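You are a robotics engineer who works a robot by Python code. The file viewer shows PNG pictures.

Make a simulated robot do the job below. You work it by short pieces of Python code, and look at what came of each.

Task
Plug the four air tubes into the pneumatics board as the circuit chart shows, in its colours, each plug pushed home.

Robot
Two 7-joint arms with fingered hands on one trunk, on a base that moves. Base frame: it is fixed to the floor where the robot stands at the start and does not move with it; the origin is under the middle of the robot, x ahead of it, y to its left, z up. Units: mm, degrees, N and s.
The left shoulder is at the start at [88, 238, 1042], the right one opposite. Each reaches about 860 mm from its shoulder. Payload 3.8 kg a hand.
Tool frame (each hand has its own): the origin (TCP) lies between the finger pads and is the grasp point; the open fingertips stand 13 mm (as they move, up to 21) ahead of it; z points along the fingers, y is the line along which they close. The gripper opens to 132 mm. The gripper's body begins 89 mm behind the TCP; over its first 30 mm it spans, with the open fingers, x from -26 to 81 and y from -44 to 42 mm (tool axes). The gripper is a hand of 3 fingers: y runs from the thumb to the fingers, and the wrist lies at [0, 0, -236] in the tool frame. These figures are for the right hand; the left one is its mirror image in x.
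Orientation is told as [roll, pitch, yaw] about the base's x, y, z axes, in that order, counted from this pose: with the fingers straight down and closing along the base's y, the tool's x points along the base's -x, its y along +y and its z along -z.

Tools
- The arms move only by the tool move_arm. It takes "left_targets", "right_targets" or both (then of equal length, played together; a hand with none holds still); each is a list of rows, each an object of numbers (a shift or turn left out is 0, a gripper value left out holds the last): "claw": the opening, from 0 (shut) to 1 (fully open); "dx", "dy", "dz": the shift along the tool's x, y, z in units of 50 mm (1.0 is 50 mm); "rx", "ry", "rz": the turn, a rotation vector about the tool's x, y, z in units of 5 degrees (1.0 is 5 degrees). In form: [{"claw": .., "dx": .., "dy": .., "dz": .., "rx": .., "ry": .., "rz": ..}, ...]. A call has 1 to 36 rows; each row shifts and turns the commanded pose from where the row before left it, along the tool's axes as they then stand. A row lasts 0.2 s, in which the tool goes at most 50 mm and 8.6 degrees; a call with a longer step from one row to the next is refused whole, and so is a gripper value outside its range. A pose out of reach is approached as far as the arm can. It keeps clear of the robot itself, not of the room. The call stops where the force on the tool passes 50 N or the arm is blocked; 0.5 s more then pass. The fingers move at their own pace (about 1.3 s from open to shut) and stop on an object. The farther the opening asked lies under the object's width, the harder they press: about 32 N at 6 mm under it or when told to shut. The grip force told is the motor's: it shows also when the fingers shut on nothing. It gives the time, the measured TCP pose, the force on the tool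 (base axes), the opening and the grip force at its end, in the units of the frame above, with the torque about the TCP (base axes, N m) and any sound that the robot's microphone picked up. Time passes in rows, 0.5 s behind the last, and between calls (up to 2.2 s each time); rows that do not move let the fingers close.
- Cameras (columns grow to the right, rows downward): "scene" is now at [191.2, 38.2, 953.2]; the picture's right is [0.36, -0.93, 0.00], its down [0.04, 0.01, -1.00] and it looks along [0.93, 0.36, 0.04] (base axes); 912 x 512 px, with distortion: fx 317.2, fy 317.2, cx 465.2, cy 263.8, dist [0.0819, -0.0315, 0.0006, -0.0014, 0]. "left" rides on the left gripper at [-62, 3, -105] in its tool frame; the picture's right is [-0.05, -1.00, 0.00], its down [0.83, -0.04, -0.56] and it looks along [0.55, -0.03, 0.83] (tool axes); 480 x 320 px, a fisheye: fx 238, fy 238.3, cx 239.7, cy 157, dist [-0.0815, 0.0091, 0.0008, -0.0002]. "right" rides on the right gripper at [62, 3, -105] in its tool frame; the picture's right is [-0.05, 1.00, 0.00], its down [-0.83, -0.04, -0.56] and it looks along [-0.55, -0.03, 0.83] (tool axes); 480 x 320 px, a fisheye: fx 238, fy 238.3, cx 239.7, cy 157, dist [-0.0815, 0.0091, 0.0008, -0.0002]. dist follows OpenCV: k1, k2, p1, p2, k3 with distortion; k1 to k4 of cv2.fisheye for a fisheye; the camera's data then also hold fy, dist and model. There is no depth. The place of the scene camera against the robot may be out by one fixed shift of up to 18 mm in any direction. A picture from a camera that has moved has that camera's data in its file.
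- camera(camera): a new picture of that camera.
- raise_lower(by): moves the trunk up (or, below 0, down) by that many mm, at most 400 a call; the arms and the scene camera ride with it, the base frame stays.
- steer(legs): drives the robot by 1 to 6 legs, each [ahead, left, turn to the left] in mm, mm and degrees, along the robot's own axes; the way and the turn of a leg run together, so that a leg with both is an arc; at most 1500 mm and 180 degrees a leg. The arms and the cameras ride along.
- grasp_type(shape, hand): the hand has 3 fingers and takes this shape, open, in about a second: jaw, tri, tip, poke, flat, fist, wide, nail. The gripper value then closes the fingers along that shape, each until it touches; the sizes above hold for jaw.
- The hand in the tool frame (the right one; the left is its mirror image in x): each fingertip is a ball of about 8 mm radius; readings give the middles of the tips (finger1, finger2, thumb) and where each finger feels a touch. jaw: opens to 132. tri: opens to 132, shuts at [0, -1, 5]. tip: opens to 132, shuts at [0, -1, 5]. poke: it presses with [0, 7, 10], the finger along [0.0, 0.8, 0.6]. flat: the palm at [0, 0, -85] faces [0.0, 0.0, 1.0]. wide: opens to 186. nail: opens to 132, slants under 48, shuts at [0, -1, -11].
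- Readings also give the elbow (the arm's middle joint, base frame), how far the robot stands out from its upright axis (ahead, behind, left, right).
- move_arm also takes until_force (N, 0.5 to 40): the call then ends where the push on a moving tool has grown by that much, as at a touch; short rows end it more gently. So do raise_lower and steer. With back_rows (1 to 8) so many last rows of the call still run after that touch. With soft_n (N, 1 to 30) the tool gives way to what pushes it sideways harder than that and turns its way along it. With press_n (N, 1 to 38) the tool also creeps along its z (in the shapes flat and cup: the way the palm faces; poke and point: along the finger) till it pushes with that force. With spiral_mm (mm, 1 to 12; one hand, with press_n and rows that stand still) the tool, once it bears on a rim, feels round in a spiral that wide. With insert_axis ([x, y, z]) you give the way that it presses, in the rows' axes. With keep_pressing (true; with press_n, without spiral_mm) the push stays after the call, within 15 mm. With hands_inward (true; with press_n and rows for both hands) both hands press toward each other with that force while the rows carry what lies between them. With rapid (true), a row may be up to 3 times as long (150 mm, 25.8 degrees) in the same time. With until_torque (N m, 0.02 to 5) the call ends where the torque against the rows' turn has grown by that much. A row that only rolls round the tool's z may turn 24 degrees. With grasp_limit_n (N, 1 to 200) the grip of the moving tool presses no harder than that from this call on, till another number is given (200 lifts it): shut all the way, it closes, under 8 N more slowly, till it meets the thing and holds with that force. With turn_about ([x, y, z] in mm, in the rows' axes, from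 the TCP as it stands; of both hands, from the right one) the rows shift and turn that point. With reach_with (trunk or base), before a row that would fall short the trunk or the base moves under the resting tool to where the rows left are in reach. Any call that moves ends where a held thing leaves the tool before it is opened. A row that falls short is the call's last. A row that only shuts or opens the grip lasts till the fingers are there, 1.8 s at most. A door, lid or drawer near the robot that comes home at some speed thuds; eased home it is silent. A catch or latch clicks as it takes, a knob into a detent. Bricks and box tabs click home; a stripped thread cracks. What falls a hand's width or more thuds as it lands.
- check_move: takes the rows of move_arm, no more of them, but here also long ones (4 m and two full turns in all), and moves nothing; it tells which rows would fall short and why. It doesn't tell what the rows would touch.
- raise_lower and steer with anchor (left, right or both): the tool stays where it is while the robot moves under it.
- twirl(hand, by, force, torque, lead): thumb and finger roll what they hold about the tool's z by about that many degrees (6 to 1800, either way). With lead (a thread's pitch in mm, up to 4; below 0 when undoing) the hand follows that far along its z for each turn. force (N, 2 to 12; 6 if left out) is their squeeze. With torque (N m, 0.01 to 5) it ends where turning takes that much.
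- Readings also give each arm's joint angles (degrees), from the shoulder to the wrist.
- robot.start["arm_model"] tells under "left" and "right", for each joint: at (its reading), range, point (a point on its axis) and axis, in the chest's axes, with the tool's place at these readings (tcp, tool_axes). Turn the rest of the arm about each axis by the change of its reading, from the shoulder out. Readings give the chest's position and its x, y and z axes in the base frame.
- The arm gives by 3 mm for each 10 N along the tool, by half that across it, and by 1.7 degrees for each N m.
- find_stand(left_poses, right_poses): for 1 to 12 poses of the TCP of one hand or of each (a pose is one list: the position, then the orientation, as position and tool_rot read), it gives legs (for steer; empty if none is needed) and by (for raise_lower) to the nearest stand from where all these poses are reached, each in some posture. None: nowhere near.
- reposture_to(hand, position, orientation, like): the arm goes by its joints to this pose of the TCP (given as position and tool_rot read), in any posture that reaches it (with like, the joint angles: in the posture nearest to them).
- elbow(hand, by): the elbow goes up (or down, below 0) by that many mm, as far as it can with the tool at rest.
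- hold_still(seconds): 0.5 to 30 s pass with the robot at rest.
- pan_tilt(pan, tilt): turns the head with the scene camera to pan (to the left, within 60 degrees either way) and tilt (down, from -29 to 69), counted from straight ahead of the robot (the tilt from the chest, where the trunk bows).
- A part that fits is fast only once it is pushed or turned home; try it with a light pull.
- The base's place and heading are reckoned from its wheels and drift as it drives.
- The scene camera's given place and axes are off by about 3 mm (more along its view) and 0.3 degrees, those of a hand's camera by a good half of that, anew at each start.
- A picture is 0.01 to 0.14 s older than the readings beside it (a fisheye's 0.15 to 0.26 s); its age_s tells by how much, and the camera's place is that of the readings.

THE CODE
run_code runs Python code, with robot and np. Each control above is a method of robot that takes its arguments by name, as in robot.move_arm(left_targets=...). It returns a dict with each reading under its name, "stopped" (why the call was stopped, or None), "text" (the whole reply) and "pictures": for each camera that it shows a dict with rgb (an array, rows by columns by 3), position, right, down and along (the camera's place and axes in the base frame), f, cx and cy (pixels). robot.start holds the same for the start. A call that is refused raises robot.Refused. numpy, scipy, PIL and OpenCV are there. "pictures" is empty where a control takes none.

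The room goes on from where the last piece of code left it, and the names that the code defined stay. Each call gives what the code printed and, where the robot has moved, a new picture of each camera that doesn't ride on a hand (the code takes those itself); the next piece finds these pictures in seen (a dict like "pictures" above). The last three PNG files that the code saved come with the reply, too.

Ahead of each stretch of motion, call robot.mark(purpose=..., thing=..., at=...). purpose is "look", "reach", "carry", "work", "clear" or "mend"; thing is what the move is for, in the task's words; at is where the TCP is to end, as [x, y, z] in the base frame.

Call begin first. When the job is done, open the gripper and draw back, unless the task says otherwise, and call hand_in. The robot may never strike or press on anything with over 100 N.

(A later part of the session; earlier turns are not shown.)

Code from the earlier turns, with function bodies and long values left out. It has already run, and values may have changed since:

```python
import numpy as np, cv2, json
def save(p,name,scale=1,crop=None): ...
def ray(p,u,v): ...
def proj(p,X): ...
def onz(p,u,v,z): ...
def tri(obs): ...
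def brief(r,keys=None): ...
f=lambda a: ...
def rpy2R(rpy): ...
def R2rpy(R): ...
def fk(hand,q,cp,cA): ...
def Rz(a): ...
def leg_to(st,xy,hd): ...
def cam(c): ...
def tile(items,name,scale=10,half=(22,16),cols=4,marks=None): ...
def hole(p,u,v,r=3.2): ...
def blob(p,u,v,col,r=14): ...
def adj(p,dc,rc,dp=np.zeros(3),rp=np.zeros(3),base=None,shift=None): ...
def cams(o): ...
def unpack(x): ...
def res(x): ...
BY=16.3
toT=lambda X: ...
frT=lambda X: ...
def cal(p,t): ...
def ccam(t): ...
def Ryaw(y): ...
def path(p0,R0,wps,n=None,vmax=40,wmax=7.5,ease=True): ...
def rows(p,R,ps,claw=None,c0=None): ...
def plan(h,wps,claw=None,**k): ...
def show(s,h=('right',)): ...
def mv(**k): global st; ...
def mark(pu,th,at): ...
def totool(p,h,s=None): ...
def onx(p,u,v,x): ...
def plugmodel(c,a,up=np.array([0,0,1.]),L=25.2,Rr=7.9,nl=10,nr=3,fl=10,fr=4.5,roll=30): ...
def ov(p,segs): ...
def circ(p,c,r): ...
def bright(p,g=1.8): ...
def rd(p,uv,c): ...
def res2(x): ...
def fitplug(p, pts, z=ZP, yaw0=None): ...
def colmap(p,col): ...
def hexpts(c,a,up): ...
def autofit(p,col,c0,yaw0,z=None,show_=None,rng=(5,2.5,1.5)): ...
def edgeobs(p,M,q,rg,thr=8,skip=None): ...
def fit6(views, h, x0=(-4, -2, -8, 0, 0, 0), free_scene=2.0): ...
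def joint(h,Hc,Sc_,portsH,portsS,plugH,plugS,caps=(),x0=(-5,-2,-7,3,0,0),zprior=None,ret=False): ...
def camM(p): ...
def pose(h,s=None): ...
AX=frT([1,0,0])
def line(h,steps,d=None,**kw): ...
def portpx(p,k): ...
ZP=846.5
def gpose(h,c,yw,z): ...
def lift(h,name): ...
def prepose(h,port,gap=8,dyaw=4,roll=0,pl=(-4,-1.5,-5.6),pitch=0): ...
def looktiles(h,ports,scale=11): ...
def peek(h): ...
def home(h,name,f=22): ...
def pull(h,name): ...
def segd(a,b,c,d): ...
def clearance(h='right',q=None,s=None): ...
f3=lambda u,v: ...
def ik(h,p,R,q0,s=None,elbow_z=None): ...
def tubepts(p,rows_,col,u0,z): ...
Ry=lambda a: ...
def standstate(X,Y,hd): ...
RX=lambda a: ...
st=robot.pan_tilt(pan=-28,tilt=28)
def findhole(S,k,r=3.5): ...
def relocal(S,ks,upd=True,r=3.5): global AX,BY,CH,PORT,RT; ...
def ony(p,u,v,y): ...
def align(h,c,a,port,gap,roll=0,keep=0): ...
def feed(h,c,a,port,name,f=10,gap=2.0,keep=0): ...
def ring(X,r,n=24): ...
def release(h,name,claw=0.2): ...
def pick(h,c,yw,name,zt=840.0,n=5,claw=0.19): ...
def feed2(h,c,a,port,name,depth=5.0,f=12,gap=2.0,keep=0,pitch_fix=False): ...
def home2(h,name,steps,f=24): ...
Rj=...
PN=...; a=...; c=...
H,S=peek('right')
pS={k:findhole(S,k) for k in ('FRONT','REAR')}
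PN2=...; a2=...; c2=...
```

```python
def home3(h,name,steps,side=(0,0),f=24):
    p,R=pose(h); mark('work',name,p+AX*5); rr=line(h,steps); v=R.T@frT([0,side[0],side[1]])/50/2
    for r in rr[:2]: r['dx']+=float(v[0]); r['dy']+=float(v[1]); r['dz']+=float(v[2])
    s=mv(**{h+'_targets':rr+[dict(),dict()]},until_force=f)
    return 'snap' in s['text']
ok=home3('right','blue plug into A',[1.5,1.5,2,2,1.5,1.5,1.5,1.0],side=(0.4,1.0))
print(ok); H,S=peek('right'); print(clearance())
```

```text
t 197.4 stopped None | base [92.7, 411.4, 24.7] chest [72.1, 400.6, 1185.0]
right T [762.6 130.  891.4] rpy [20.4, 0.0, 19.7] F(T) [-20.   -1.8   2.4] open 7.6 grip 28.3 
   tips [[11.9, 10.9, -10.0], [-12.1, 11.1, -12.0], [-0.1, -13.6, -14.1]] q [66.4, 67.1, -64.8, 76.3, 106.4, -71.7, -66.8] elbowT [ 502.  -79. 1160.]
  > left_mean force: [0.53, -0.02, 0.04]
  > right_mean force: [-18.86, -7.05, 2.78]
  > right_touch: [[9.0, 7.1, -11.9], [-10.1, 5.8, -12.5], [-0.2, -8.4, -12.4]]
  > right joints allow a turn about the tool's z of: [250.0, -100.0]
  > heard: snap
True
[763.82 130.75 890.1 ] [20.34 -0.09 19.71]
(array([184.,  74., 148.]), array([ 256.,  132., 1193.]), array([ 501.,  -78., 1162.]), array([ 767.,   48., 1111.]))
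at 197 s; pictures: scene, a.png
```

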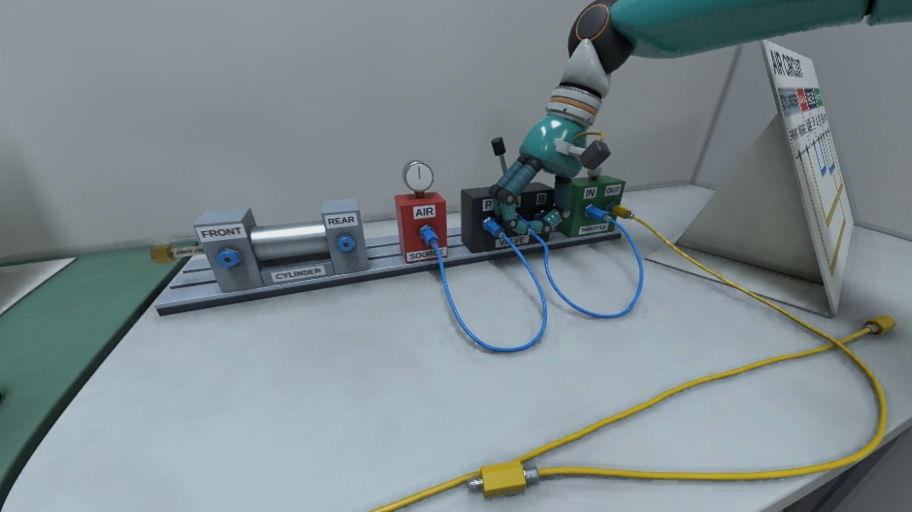

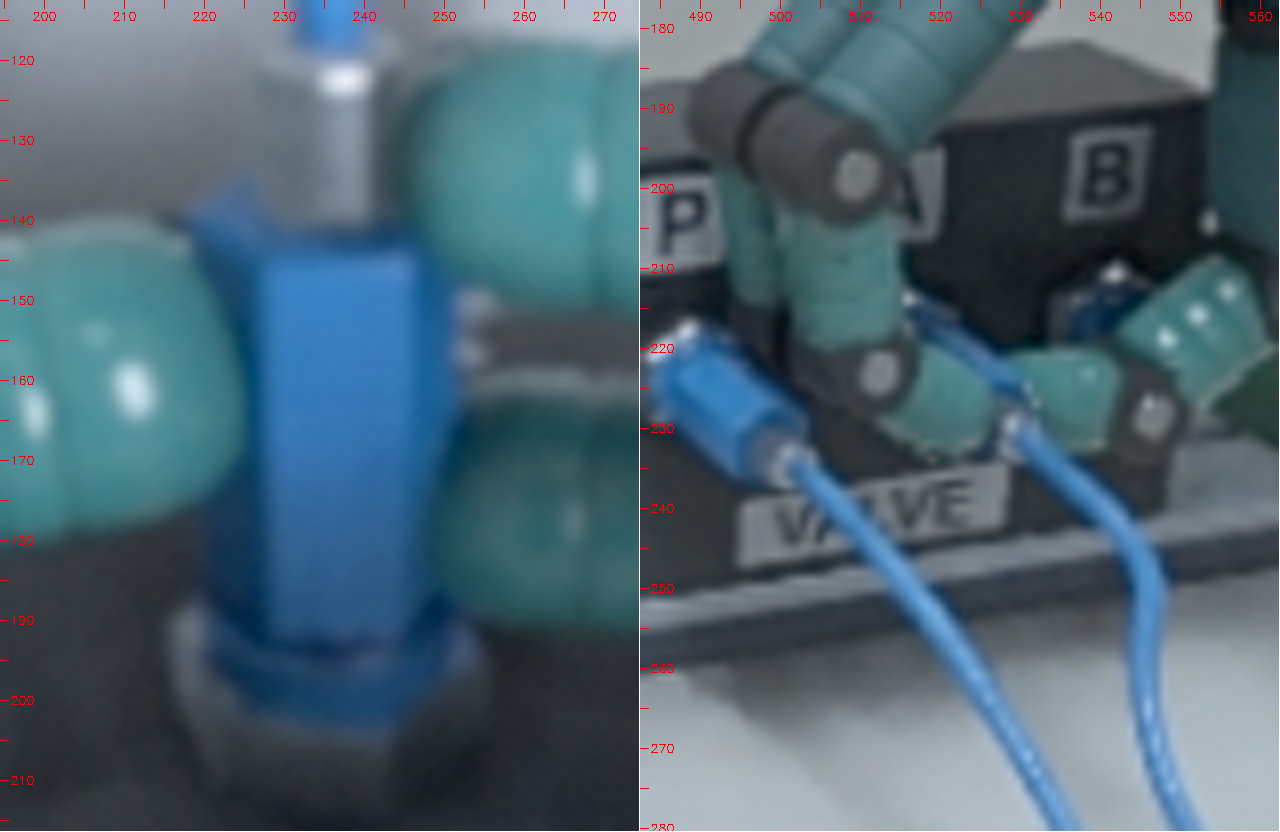

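```python
d=pull('right','blue plug in A'); print(d); H,S=peek('right')
tile([(bright(S,1.1),505,478)],'b.png',8,(60,32),1)
```

```text
t 198.7 stopped None | base [92.8, 411.4, 24.7] chest [75.3, 401.7, 1184.6]
right T [761.7 130.4 890.2] rpy [20.6, -0.4, 19.5] F(T) [ 5.  -0.6 -0.8] open 7.1 grip 28.2 
   tips [[11.9, 10.9, -10.0], [-11.9, 11.1, -11.2], [-0.1, -13.6, -14.1]] q [65.9, 68.1, -64.4, 78.3, 106.2, -70.9, -65.9] elbowT [ 501.  -84. 1164.]
  > left_mean force: [-0.06, -0.23, -0.09]
  > right_mean force: [4.26, 0.47, -0.17]
  > right_touch: [[8.4, 7.1, -12.1], [-11.5, 5.8, -11.9], [0.2, -6.8, -11.8]]
  > right joints allow a turn about the tool's z of: [240.0, -100.0]
13.016295336558759
[762.05 128.95 890.63] [20.49 -0.4  19.4 ]
at 199 s; pictures: scene, a.png, b.png
```

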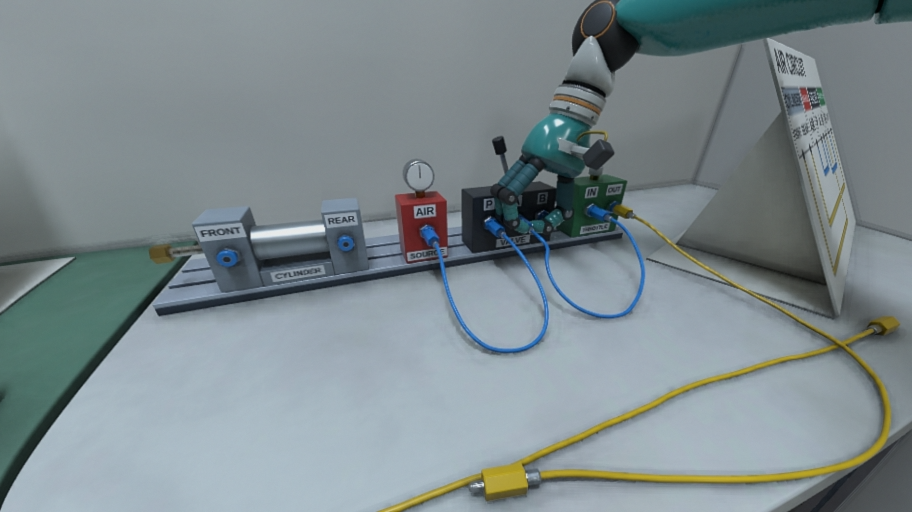

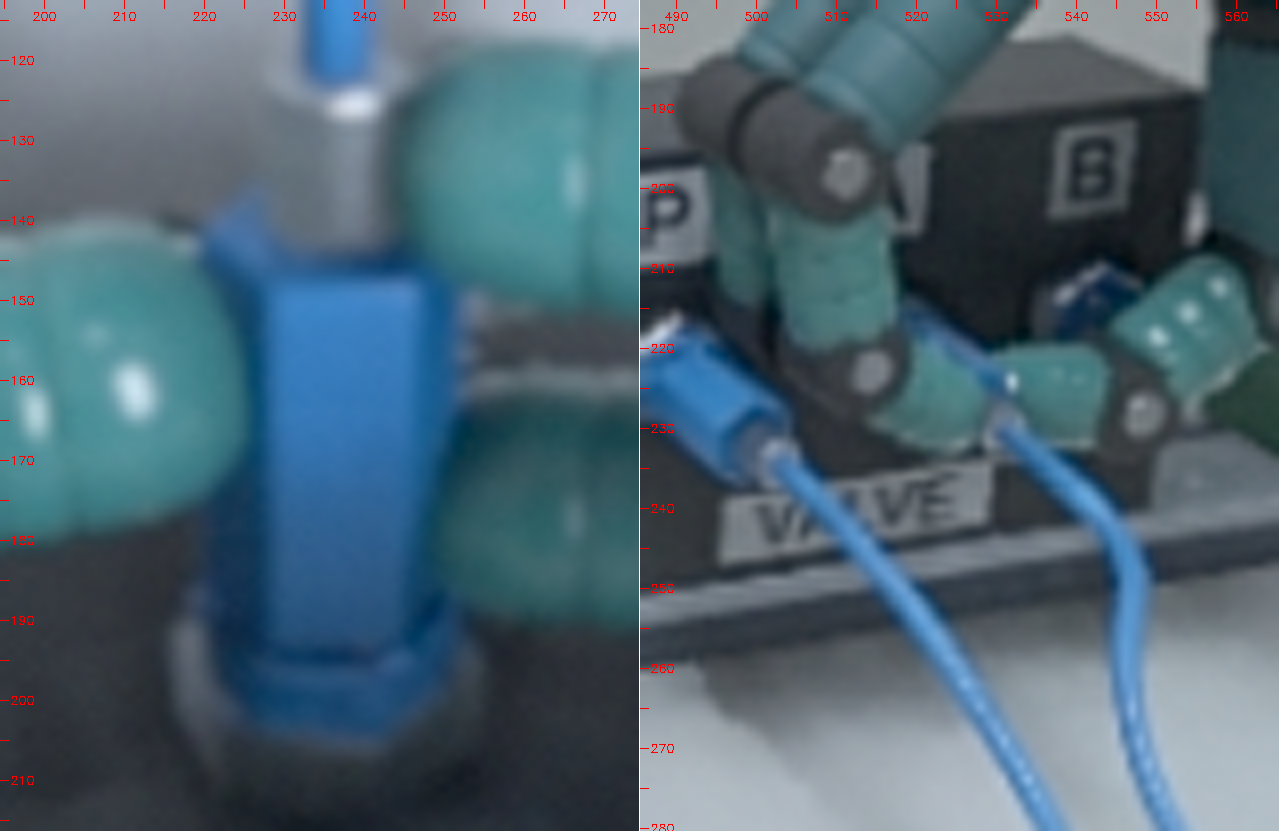

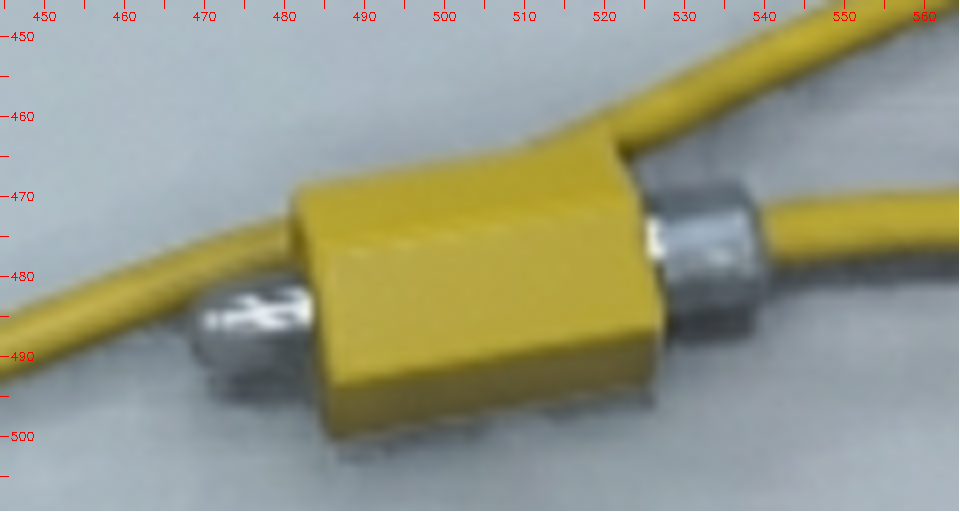

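```python
n_=onz(S,469,486.5,ZP); f_=onz(S,540,476,ZP); d_=(n_-f_); L_=np.linalg.norm(d_); d_/=L_; yw=np.degrees(np.arctan2(d_[1],d_[0])); c0=(n_+f_)/2
print(L_,yw,toT(c0)); nn=np.cross([0,0,1],d_)
for u,v in [(400,505),(445,489),(470,478),(530,459),(555,449),(600,427),(700,383),(800,357),(840,345),(868,332),(882,324)]:
    P=onz(S,u,v,841.7); print((u,v),toT(P).round(),round((P-c0)@d_,1),round((P-c0)@nn,1))
print('Y1'); 
for u,v in [(560,473),(650,476),(750,478),(830,467),(875,445),(887,415),(875,380),(840,345),(790,314),(740,286)]:
    P=onz(S,u,v,841.7); print((u,v),toT(P).round())
```

```text
45.28239106144885 94.66600157644335 [505.31 280.99 846.5 ]
(400, 505) [517. 344. 842.] 64.5 1.4
(445, 489) [516. 317. 842.] 37.3 -3.2
(470, 478) [517. 300. 842.] 20.9 -7.2
(530, 459) [514. 258. 842.] -21.1 -13.4
(555, 449) [514. 238. 842.] -40.4 -17.7
(600, 427) [518. 197. 842.] -79.7 -29.3
(700, 383) [524.  89. 842.] -183.6 -57.6
(800, 357) [517. -25. 842.] -297.1 -74.2
(840, 345) [514. -80. 842.] -351.8 -83.2
(868, 332) [ 516. -132.  842.] -402.2 -95.5
(882, 324) [ 518. -164.  842.] -432.8 -104.2
Y1
(560, 473) [500. 244. 842.]
(650, 476) [480. 190. 842.]
(750, 478) [459. 131. 842.]
(830, 467) [446.  74. 842.]
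(875, 445) [443.  24. 842.]
(887, 415) [454. -17. 842.]
(875, 380) [477. -54. 842.]
(840, 345) [514. -80. 842.]
(790, 314) [562. -92. 842.]
(740, 286) [ 619. -101.  842.]
at 199 s; pictures: none, as the robot has not moved
```

```python
tile([(bright(Rj,1.3),178,275)],'b.png',14,(25,20),1)
for u,v in [(176,276.5),(183,271),(200,255),(250,208)]: print(toT(onz(Rj,u,v,ZP if u<190 else 841.7)))
c0=onz(Rj,176,276.5,ZP); yw=BY+90
g,Rg=gpose('right',c0,yw,878)
p,R=pose('right')
w1=p-R[:,2]*26-AX*6
wps=[(w1,R),(frT([700,150,960]),None),(frT([560,420,945]),None),(g+[0,0,22],Rg),(g,Rg)]
rr=plan('right',wps,claw=0.19,vmax=45,wmax=8.3); print(len(rr))
r=robot.check_move(right_targets=rr); print(r['text'][:600])
q=np.array(st['right_joint angles'])
for (pp,RR) in path(p,R,wps,vmax=45,wmax=8.3):
    q,e=ik('right',pp,RR,q); print(toT(pp).round(),R2rpy(RR).round(),q.round(),round(e,1),clearance('right',q)[0],clearance('right',q)[2])
print(toT(np.array(st['left_position'])),toT(np.array(st['left_elbow'])),toT(S['position']))
```

```text
[513.09 509.93 846.5 ]
[513.5  486.68 846.5 ]
[513.38 443.21 841.7 ]
[517.25 348.88 841.7 ]
15
every row is in reach
right fingertips at the last pose, as now bent (base frame): [[336.0, 616.0, 892.0], [329.0, 639.0, 892.0], [356.0, 635.0, 893.0]]
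[759. 122. 904.] [20. -0. 19.] [ 66.  70. -64.  79. 107. -72. -66.] 0.0 [192.  74. 140.] [ 495.  -89. 1170.]
[747. 124. 931.] [20. -1. 23.] [ 68.  73. -63.  84. 107. -75. -66.] 0.0 [205.  89. 145.] [ 490.  -95. 1184.]
[716. 140. 955.] [18. -2. 30.] [ 69.  76. -62.  93. 107. -76. -65.] 0.0 [221. 118. 160.] [ 480. -105. 1199.]
[686. 162. 960.] [17. -3. 37.] [ 70.  77. -62. 101. 105. -76. -65.] 0.0 [226. 139. 182.] [ 478. -107. 1204.]
[661. 192. 959.] [15. -4. 45.] [ 72.  75. -63. 107. 103. -77. -65.] 0.0 [216. 158. 217.] [ 487.  -98. 1203.]
[640. 229. 958.] [13. -4. 53.] [ 74.  70. -64. 111. 100. -78. -63.] 0.0 [197. 170. 261.] [ 505.  -79. 1198.]
[623. 269. 956.] [11. -4. 60.] [ 77.  64. -65. 113.  97. -80. -62.] 0.0 [176. 171. 307.] [ 526.  -52. 1193.]
[607. 309. 954.] [ 9. -4. 67.] [ 80.  58. -67. 114.  94. -82. -61.] 0.0 [164. 164. 355.] [ 548.  -17. 1189.]
[592. 349. 952.] [ 7. -4. 74.] [ 83.  50. -69. 113.  92. -83. -61.] 0.0 [167. 167. 403.] [ 565.   23. 1186.]
[575. 389. 948.] [ 6. -3. 81.] [ 85.  42. -71. 111.  91. -84. -62.] 0.0 [187. 187. 451.] [ 578.   67. 1184.]
[556. 427. 944.] [ 4. -3. 89.] [ 88.  35. -73. 108.  89. -85. -64.] 0.0 [220. 220. 499.] [ 585.  113. 1184.]
[536. 464. 934.] [ 2. -2. 95.] [ 90.  27. -74. 105.  88. -86. -65.] 0.0 [258. 258. 544.] [ 584.  158. 1180.]
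[517. 497. 916.] [  1.  -1. 102.] [ 91.  19. -77. 100.  85. -85. -69.] 0.0 [297. 297. 586.] [ 578.  201. 1173.]
[512. 506. 893.] [  0.   0. 107.] [ 90.  16. -79.  98.  83. -84. -72.] 0.0 [309. 309. 600.] [ 573.  215. 1162.]
[512. 506. 878.] [  0.   0. 107.] [ 89.  16. -81.  97.  82. -83. -73.] 0.0 [309. 309. 600.] [ 572.  216. 1154.]
[ 475.12  760.13 1196.9 ] [ 252.82  914.05 1285.1 ] [ 405.72  343.7  1062.24]
at 199 s; pictures: scene, b.png
```

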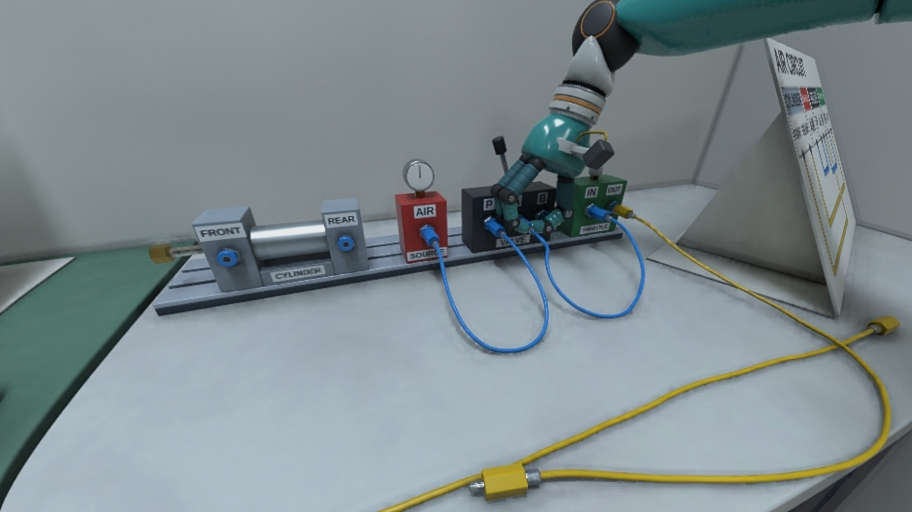

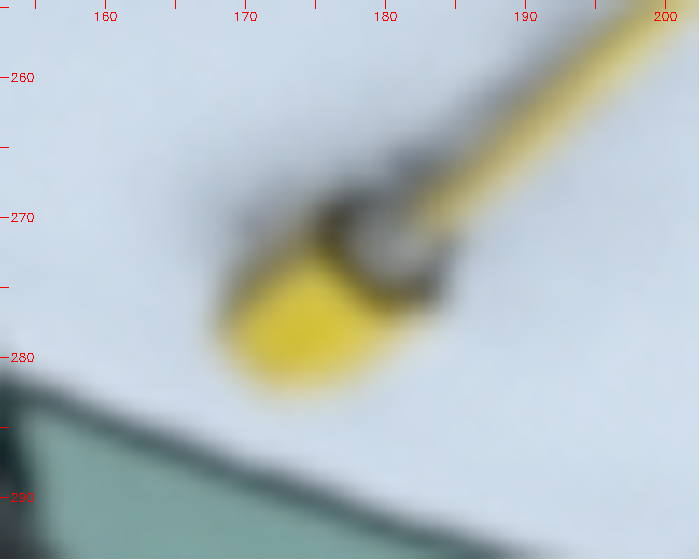

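```python
release('right','blue plug in A',claw=0.18)
p,R=pose('right'); print(toT(p),R2rpy(R))
w1=p-R[:,2]*28-AX*5
wps=[(w1,R),(frT([700,150,962]),None),(frT([560,420,945]),None),(g+[0,0,22],Rg),(g,Rg)]
if st['stopped'] is None and np.linalg.norm(st['right_wrist_force'])<4:
    mark('reach','left plug of the free yellow tube',g)
    mv(right_targets=plan('right',wps,claw=0.18,vmax=45,wmax=8.3))
    Rj=ccam('right'); save(Rj,'r.png',3)
    c,yw=autofit(Rj,'y',c0,yw,show_='b.png')
```

```text
t 201.0 stopped None | base [92.8, 411.4, 24.7] chest [74.8, 401.5, 1184.6]
right T [762.2 132.1 889.1] rpy [20.5, -0.2, 19.6] F(T) [ 0.2 -0.1  0.6] open 23.4 grip 0.0 
   tips [[12.6, 20.8, -11.1], [-11.7, 20.1, -11.1], [0.5, -20.7, -12.1]] q [65.8, 67.7, -64.4, 77.9, 106.1, -70.9, -66.0] elbowT [ 500.  -81. 1160.]
  > right_touch: [-, [-12.0, 35.9, -7.8], -]
  > right joints allow a turn about the tool's z of: [260.0, -100.0]
[764.06 132.49 888.24] [20.59 -0.35 19.55]
t 205.0 stopped None | base [92.8, 411.4, 24.7] chest [75.0, 401.7, 1184.4]
right T [510.1 503.9 882.3] rpy [0.3, 0.0, 106.8] F(T) [ 0.1 -0.   0. ] open 23.3 grip 0.0 
   tips [[12.6, 20.8, -11.1], [-11.7, 20.1, -11.1], [0.5, -20.7, -12.1]] q [89.7, 16.2, -80.6, 97.8, 82.4, -83.3, -72.6] elbowT [ 577.  216. 1158.]
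  > right joints allow a turn about the tool's z of: [250.0, -100.0]
autofit n 35 rms 0.30 mean -0.19 T [511.6  506.96 846.5 ] yaw 106.8
at 205 s; pictures: scene, r.png, b.png
```

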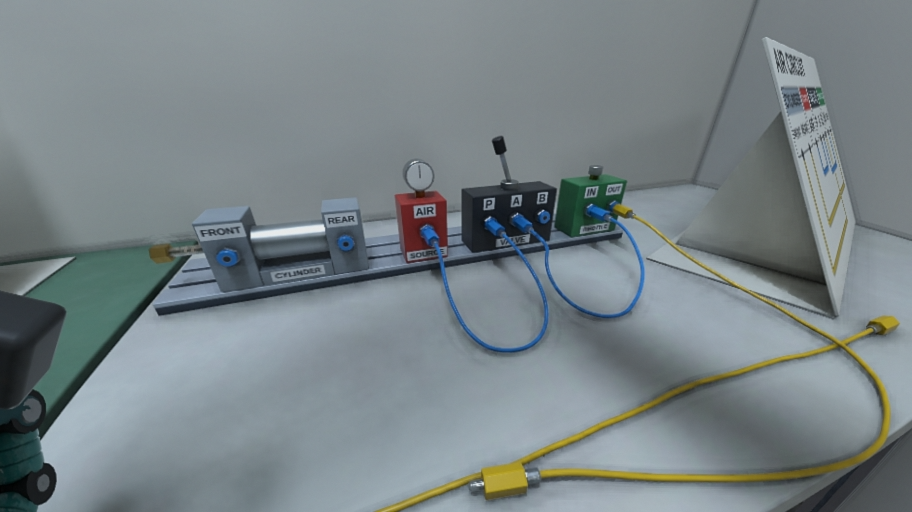

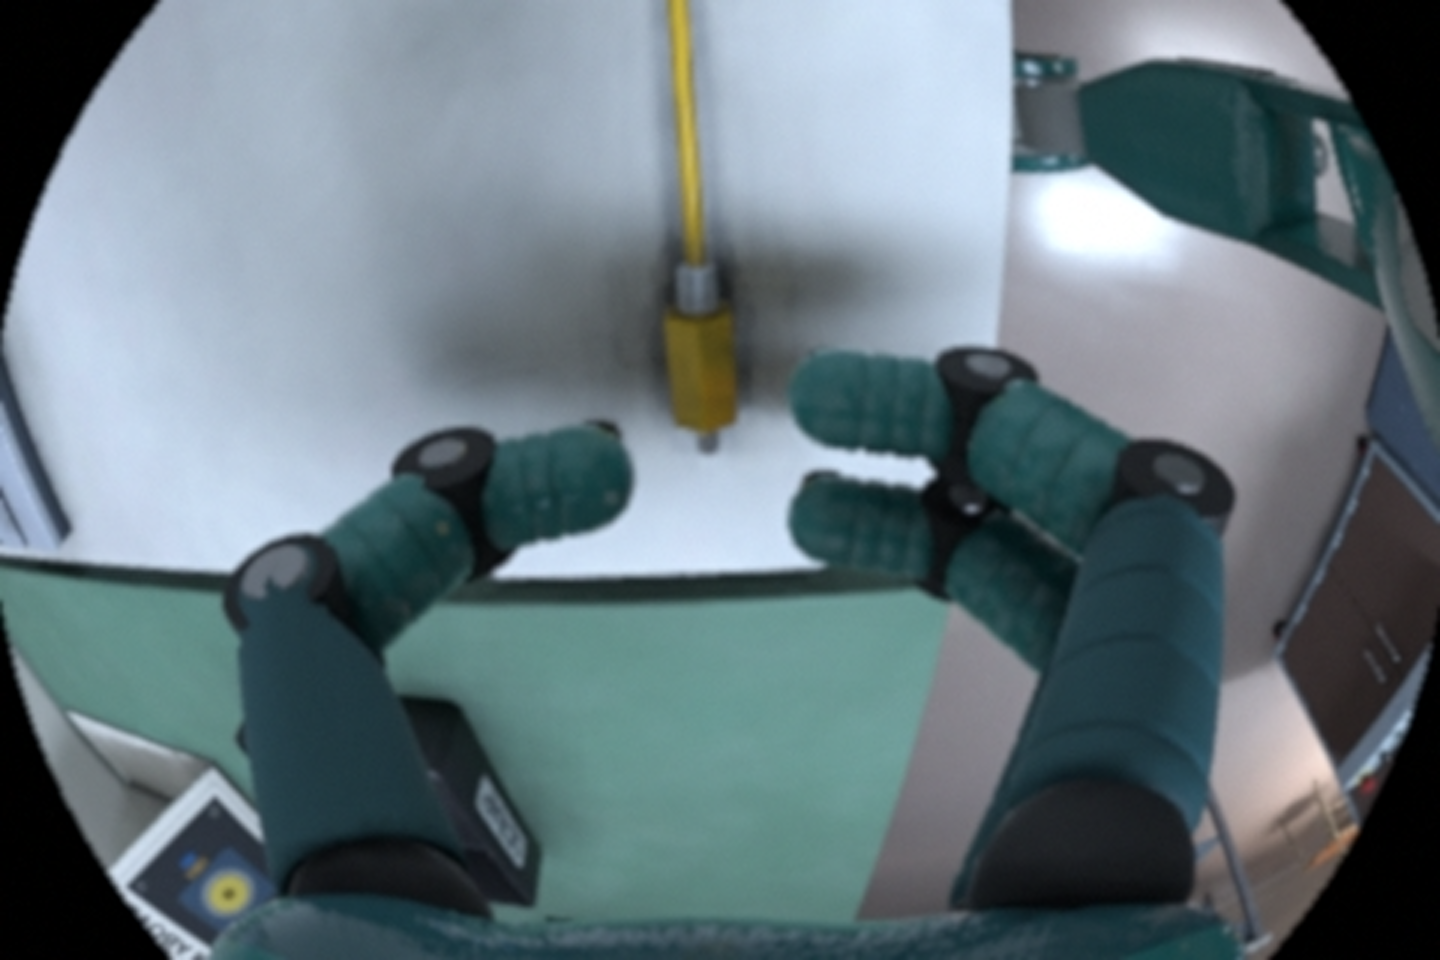

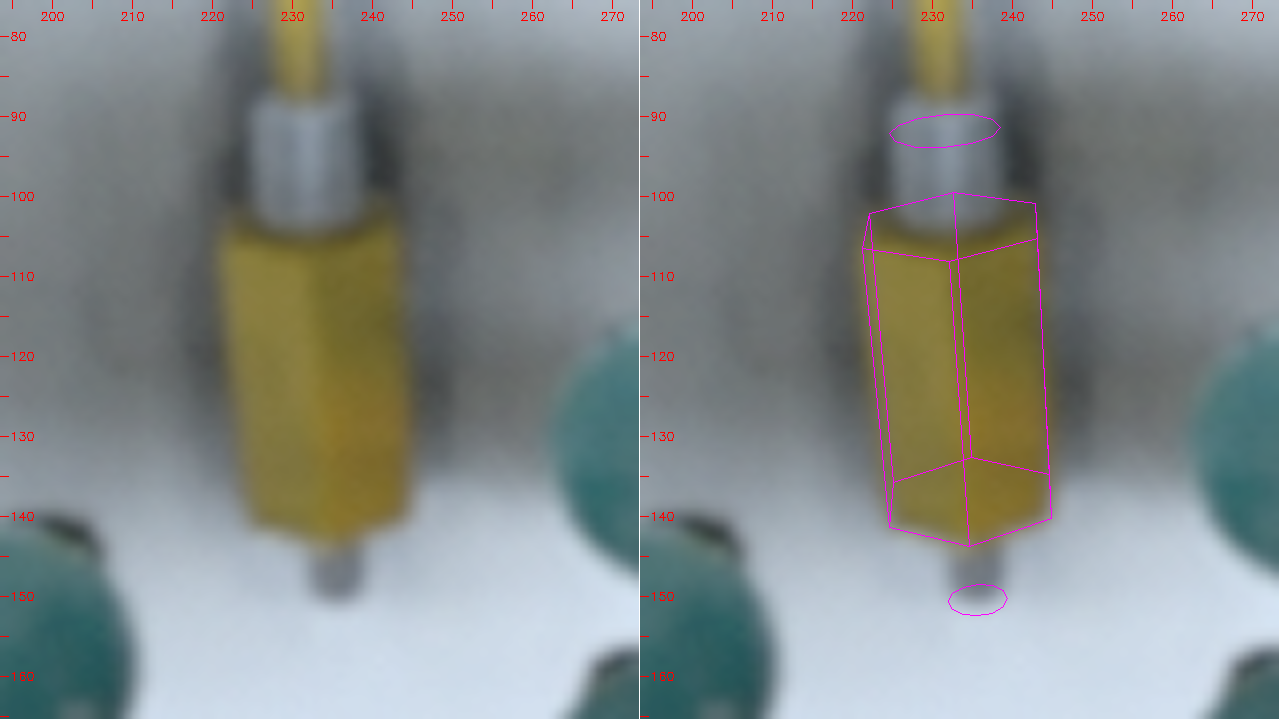

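```python
pick('right',c,yw,'left plug of the free yellow tube',claw=0.18)
print(st['right_opening'],st.get('right_touch'))
lift('right','left plug of the free yellow tube')
H,S=peek('right') if False else (ccam('right'),None)
tile([(bright(H,1.5),235,165)],'a.png',8,(40,52),1)
```

```text
t 206.5 stopped None | base [92.8, 411.4, 24.7] chest [75.1, 401.7, 1184.4]
right T [510.2 503.4 840. ] rpy [0.3, 0.0, 106.8] F(T) [-0.3  0.3  0. ] open 23.3 grip 0.1 
   tips [[12.6, 20.8, -11.1], [-11.7, 20.1, -11.1], [0.5, -20.7, -12.1]] q [86.0, 14.7, -84.0, 95.2, 78.4, -80.2, -73.7] elbowT [ 567.  214. 1130.]
  > right joints allow a turn about the tool's z of: [260.0, -100.0]
t 207.6 stopped None | base [92.8, 411.4, 24.7] chest [75.0, 401.5, 1184.4]
right T [511.1 503.2 837.1] rpy [0.3, 0.0, 106.9] F(T) [0.3 0.9 2.2] open 23.5 grip 0.0 
   tips [[12.6, 20.8, -11.1], [-11.7, 20.1, -11.1], [0.5, -20.7, -12.1]] q [85.7, 14.5, -84.3, 94.8, 78.1, -80.0, -73.9] elbowT [ 569.  216. 1130.]
  > left_mean force: [0.23, 0.13, 0.16]
  > right_mean force: [-0.06, 0.02, 0.72]
  > right_touch: [[12.5, 16.2, -3.4], [-11.7, 17.7, -3.6], [-0.3, -20.6, -3.4]]
  > right joints allow a turn about the tool's z of: [260.0, -100.0]
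t 208.7 stopped None | base [92.8, 411.4, 24.7] chest [75.0, 401.7, 1184.4]
right T [511.  503.1 836.6] rpy [0.0, 0.1, 106.8] F(T) [-1.1  0.5  3.1] open 14.2 grip 5.7 
   tips [[11.5, 12.7, -10.2], [-11.4, 14.6, -12.3], [0.2, -15.9, -12.8]] q [85.9, 14.3, -84.5, 95.0, 77.8, -80.1, -73.5] elbowT [ 569.  216. 1132.]
  > left_mean force: [0.07, -0.2, -0.02]
  > right_mean force: [-0.55, -0.2, 3.05]
  > right_touch: [[10.1, 11.2, -6.2], [-10.6, 9.9, -7.2], [-0.5, -9.2, -10.1]]
  > right joints allow a turn about the tool's z of: [260.0, -100.0]
14.2 [[10.1, 11.2, -6.2], [-10.6, 9.9, -7.2], [-0.5, -9.2, -10.1]]
t 209.5 stopped None | base [92.8, 411.4, 24.7] chest [75.1, 401.7, 1184.4]
right T [510.7 503.8 845. ] rpy [-0.1, 0.2, 106.8] F(T) [-0.3  0.1 -0.1] open 11.7 grip 3.5 
   tips [[11.5, 12.7, -10.2], [-12.4, 12.5, -11.2], [0.2, -15.9, -11.7]] q [86.5, 14.7, -83.8, 95.7, 78.4, -80.8, -73.2] elbowT [ 570.  217. 1134.]
  > right_touch: [[7.8, 6.9, -9.7], [-10.9, 6.8, -10.6], [-0.2, -8.3, -8.9]]
  > right joints allow a turn about the tool's z of: [260.0, -100.0]
t 210.4 stopped None | base [92.8, 411.4, 24.7] chest [75.1, 401.6, 1184.4]
right T [510.2 503.6 860.6] rpy [-0.1, 0.1, 107.0] F(T) [-0.4  0.5 -1.1] open 8.5 grip 9.8 
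   tips [[11.8, 9.6, -11.6], [-12.7, 11.2, -11.4], [0.2, -13.9, -12.4]] q [87.8, 15.4, -82.4, 96.8, 79.8, -82.0, -72.9] elbowT [ 569.  215. 1145.]
  > right_touch: [[10.8, 5.0, -5.7], [-10.1, 4.8, -7.2], [-3.3, -7.5, -6.1]]
  > right joints allow a turn about the tool's z of: [260.0, -100.0]
at 210 s; pictures: scene, a.png
```

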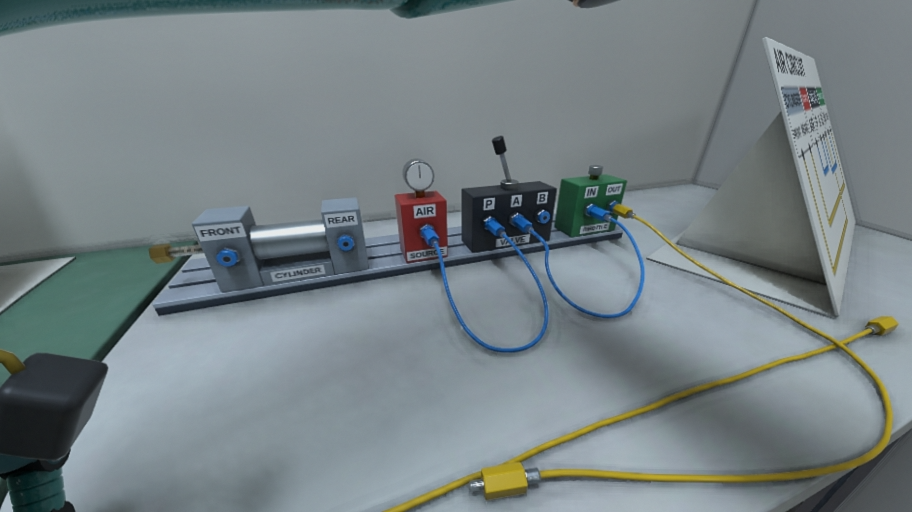

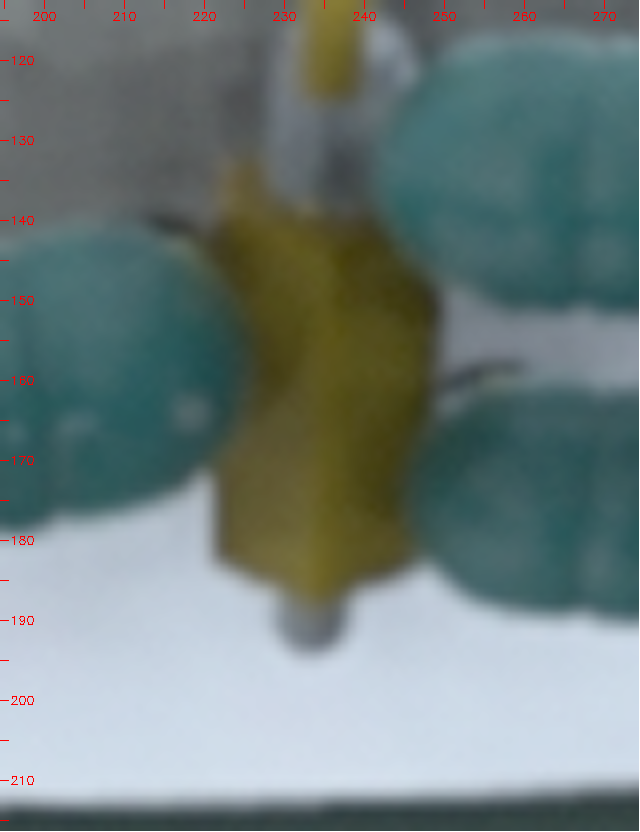

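```python
g,Rg=prepose('right','FRONT',gap=8,dyaw=4,roll=8,pl=(-4,-1,-5.5),pitch=1)
p,R=pose('right')
wps=[(frT([545,520,890]),None),(frT([630,515,902]),None),(g-AX*35+[0,0,2],Rg),(g,Rg)]
rr=plan('right',wps,claw=0.0,vmax=35,wmax=8.0); print(len(rr))
r=robot.check_move(right_targets=rr+[dict(dx=-0.65)]); print(r['text'][:400])
q=np.array(st['right_joint angles'])
for (pp,RR) in path(p,R,wps,vmax=35,wmax=8.0)+[(g+AX*20,Rg),(g+AX*32,Rg)]:
    q,e=ik('right',pp,RR,q); print(toT(pp).round(),R2rpy(RR).round(),q.round(),round(e,1))
```

```text
14
every row is in reach
right fingertips at the last pose, as now bent (base frame): [[596.0, 686.0, 904.0], [618.0, 695.0, 903.0], [616.0, 668.0, 901.0]]
[516. 507. 866.] [  0.  -0. 104.] [ 88.  15. -82.  96.  81. -82. -71.] 0.0
[526. 513. 877.] [ 1. -0. 98.] [ 89.  15. -80.  93.  82. -83. -68.] 0.0
[541. 519. 888.] [ 1. -1. 91.] [ 89.  15. -78.  90.  83. -84. -63.] 0.0
[557. 521. 893.] [ 2. -1. 83.] [ 89.  16. -77.  88.  84. -84. -59.] 0.0
[577. 522. 897.] [ 3. -1. 75.] [ 89.  16. -76.  84.  85. -83. -55.] 0.0
[598. 521. 900.] [ 4. -1. 67.] [ 89.  17. -75.  81.  85. -83. -52.] 0.0
[619. 518. 902.] [ 4. -1. 60.] [ 89.  17. -74.  77.  86. -83. -48.] 0.0
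[638. 512. 902.] [ 5. -1. 52.] [ 88.  18. -74.  75.  86. -82. -44.] 0.0
[657. 504. 901.] [ 6. -1. 44.] [ 88.  19. -73.  73.  86. -82. -40.] 0.0
[675. 495. 900.] [ 7. -1. 37.] [ 87.  20. -73.  71.  86. -81. -35.] 0.0
[693. 486. 899.] [ 7. -0. 29.] [ 87.  21. -72.  68.  86. -81. -31.] 0.0
[711. 479. 897.] [ 8.  0. 21.] [ 86.  21. -72.  65.  86. -80. -27.] 0.0
[736. 477. 896.] [ 8.  0. 21.] [ 87.  19. -71.  57.  87. -80. -32.] 0.0
[747. 479. 895.] [ 8.  0. 21.] [ 88.  17. -71.  52.  87. -80. -36.] 0.0
[767. 479. 895.] [ 8.  0. 21.] [ 89.  14. -70.  41.  88. -80. -42.] 0.0
[779. 479. 895.] [ 8.  0. 21.] [ 90.  10. -70.  33.  89. -80. -47.] 0.0
at 210 s; pictures: scene
```

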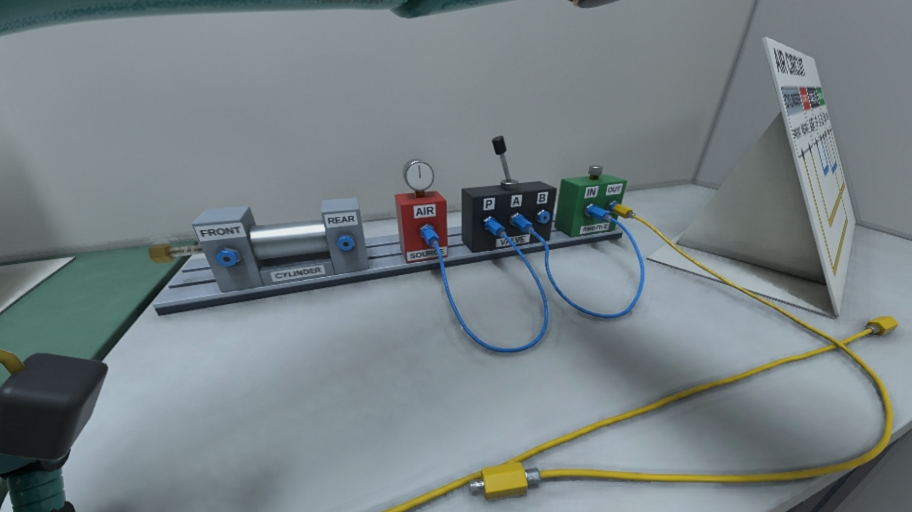

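```python
mark('carry','yellow plug to port FRONT',g)
mv(right_targets=rr,grasp_limit_n=28)
Ri,Si=looktiles('right',['FRONT','REAR'])
```

```text
t 213.7 stopped None | base [92.8, 411.4, 24.7] chest [74.8, 401.4, 1184.6]
right T [746.  478.7 894.6] rpy [8.4, 0.5, 20.8] F(T) [ 0.5 -0.1  0.2] open 5.9 grip 21.4 
   tips [[12.5, 10.2, -10.7], [-12.7, 11.2, -11.4], [0.3, -13.2, -12.0]] q [86.8, 17.4, -69.6, 52.6, 86.1, -80.2, -35.3] elbowT [ 573.  203. 1151.]
  > right_touch: [[11.8, 3.8, -6.0], [-9.7, 6.1, -5.6], [-3.3, -6.8, -5.3]]
  > right joints allow a turn about the tool's z of: [210.0, -130.0]
[745.69 477.26 894.66] [ 8.37  0.48 20.78]
at 214 s; pictures: scene, a.png, r.png, b.png
```

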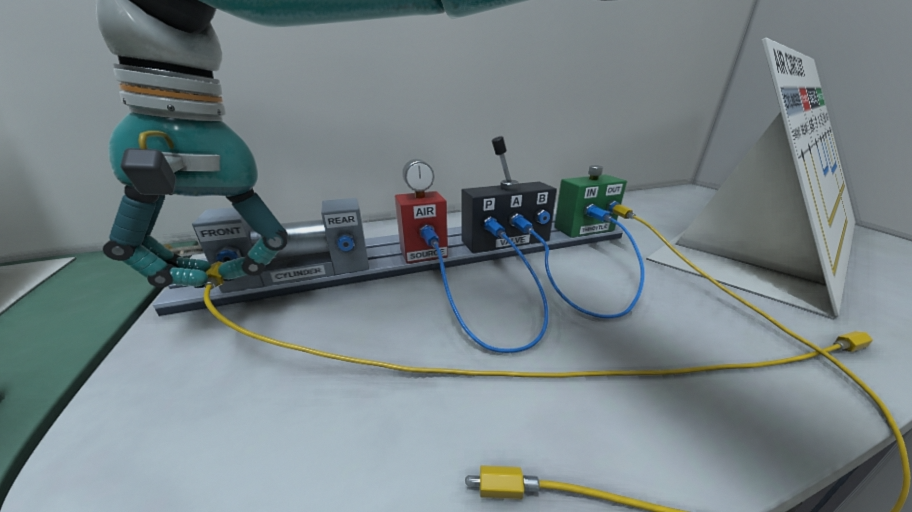

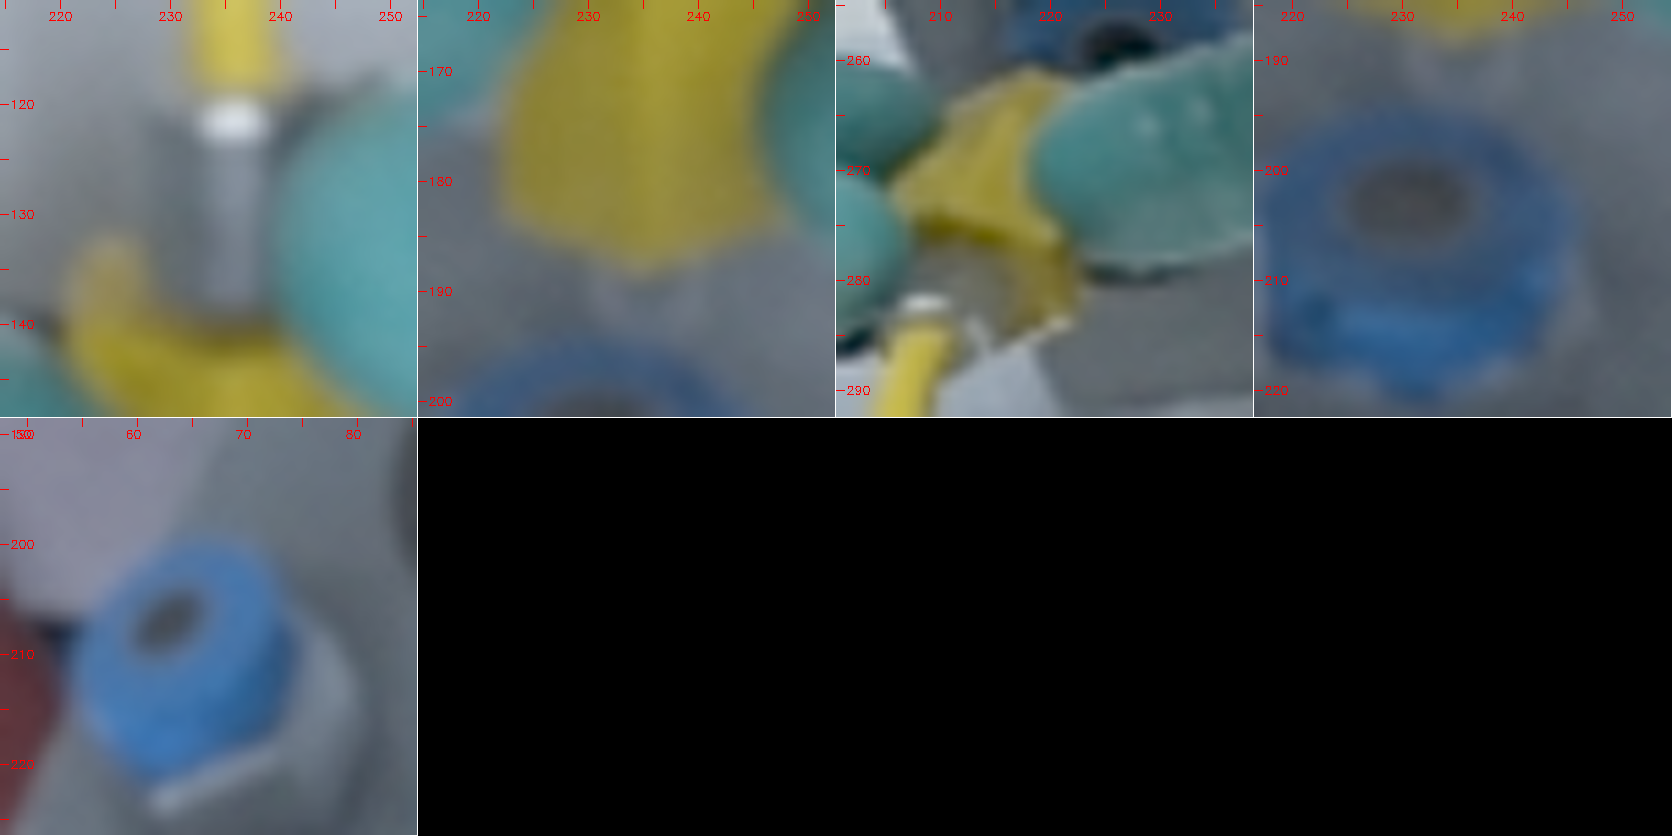

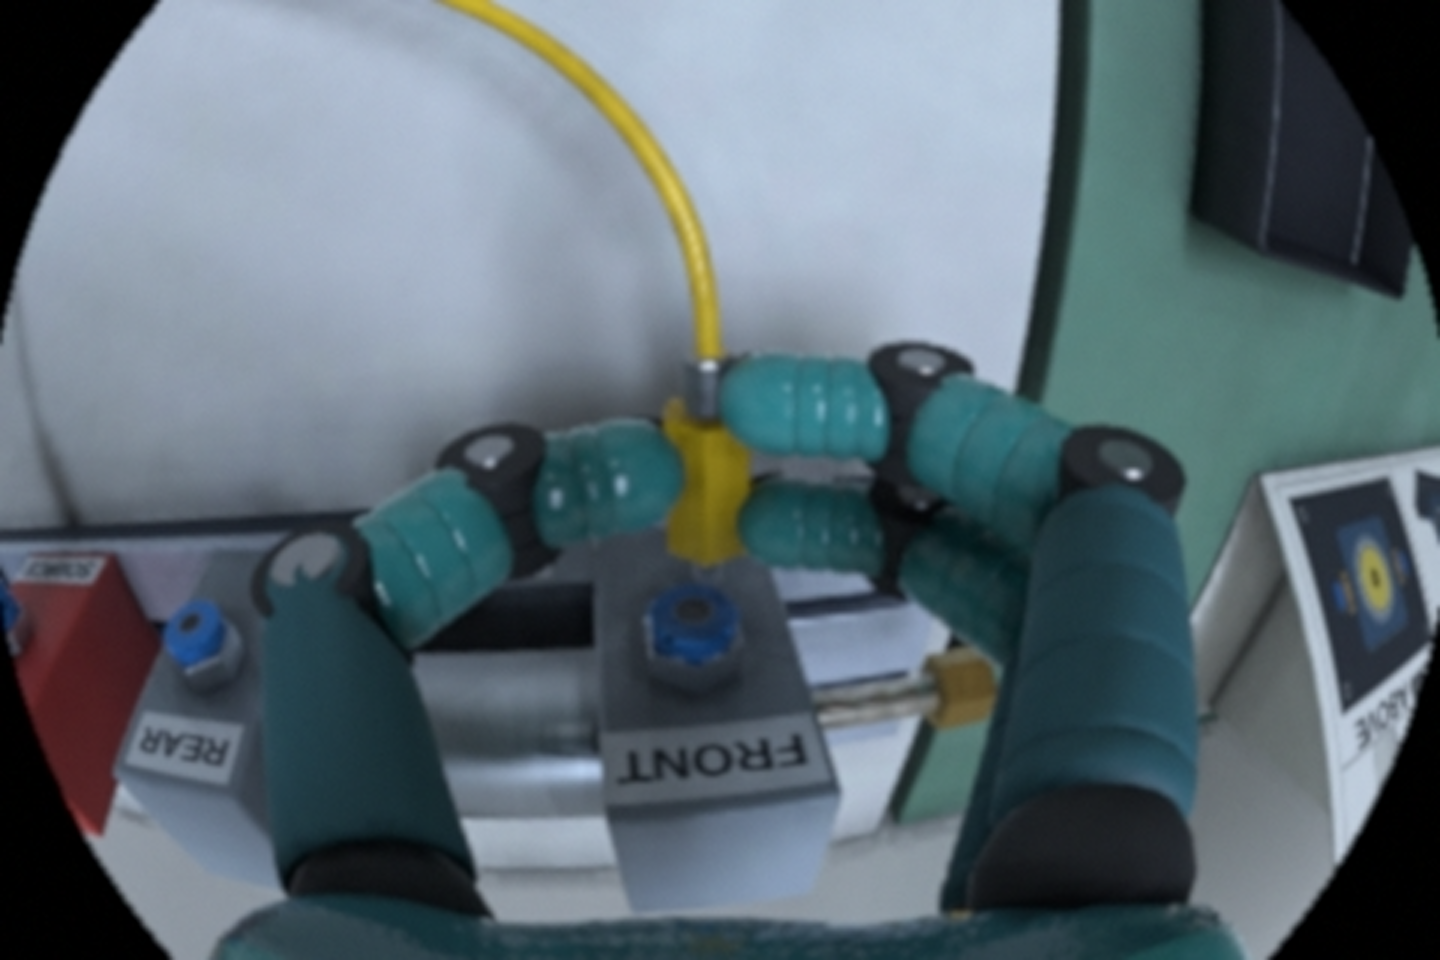

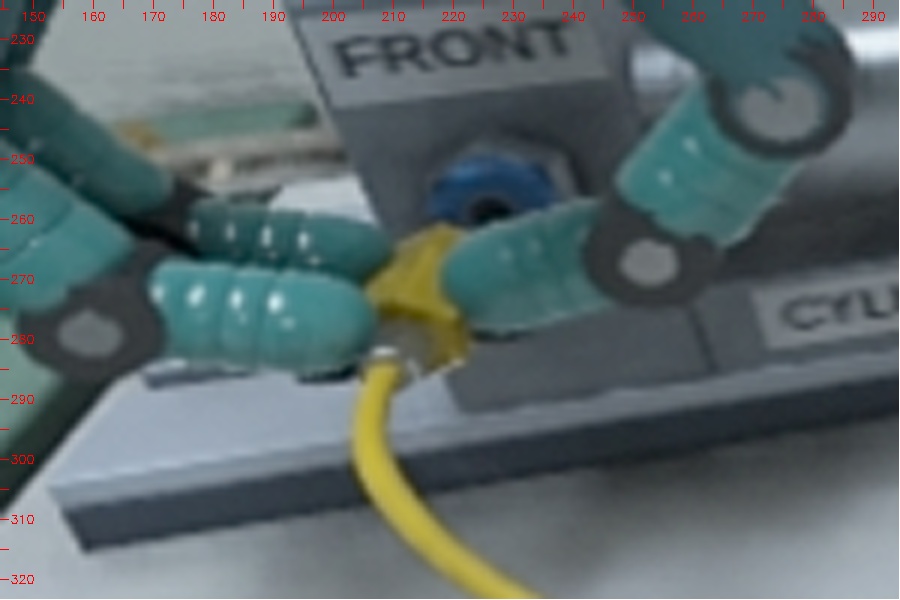

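```python
tile([(bright(Ri,1.5),235,155),(bright(Si,1.5),214,272)],'a.png',11,(28,44),2)
tile([(bright(Ri,1.5),307,120),(bright(Ri,1.5),375,152.7),(bright(Ri,1.5),162,150.3),(bright(Si,1.5),159.5,279),(bright(Si,1.5),117,251),(bright(Si,1.5),252.5,267)],'b.png',12,(15,15),3)
print({k:findhole(Si,k) for k in ('REAR','B')})
```

```text
{'REAR': (np.float64(345.3992023549521), np.float64(244.08166365967148)), 'B': (np.float64(544.4660865113898), np.float64(217.815971333504))}
at 214 s; pictures: a.png, b.png
```

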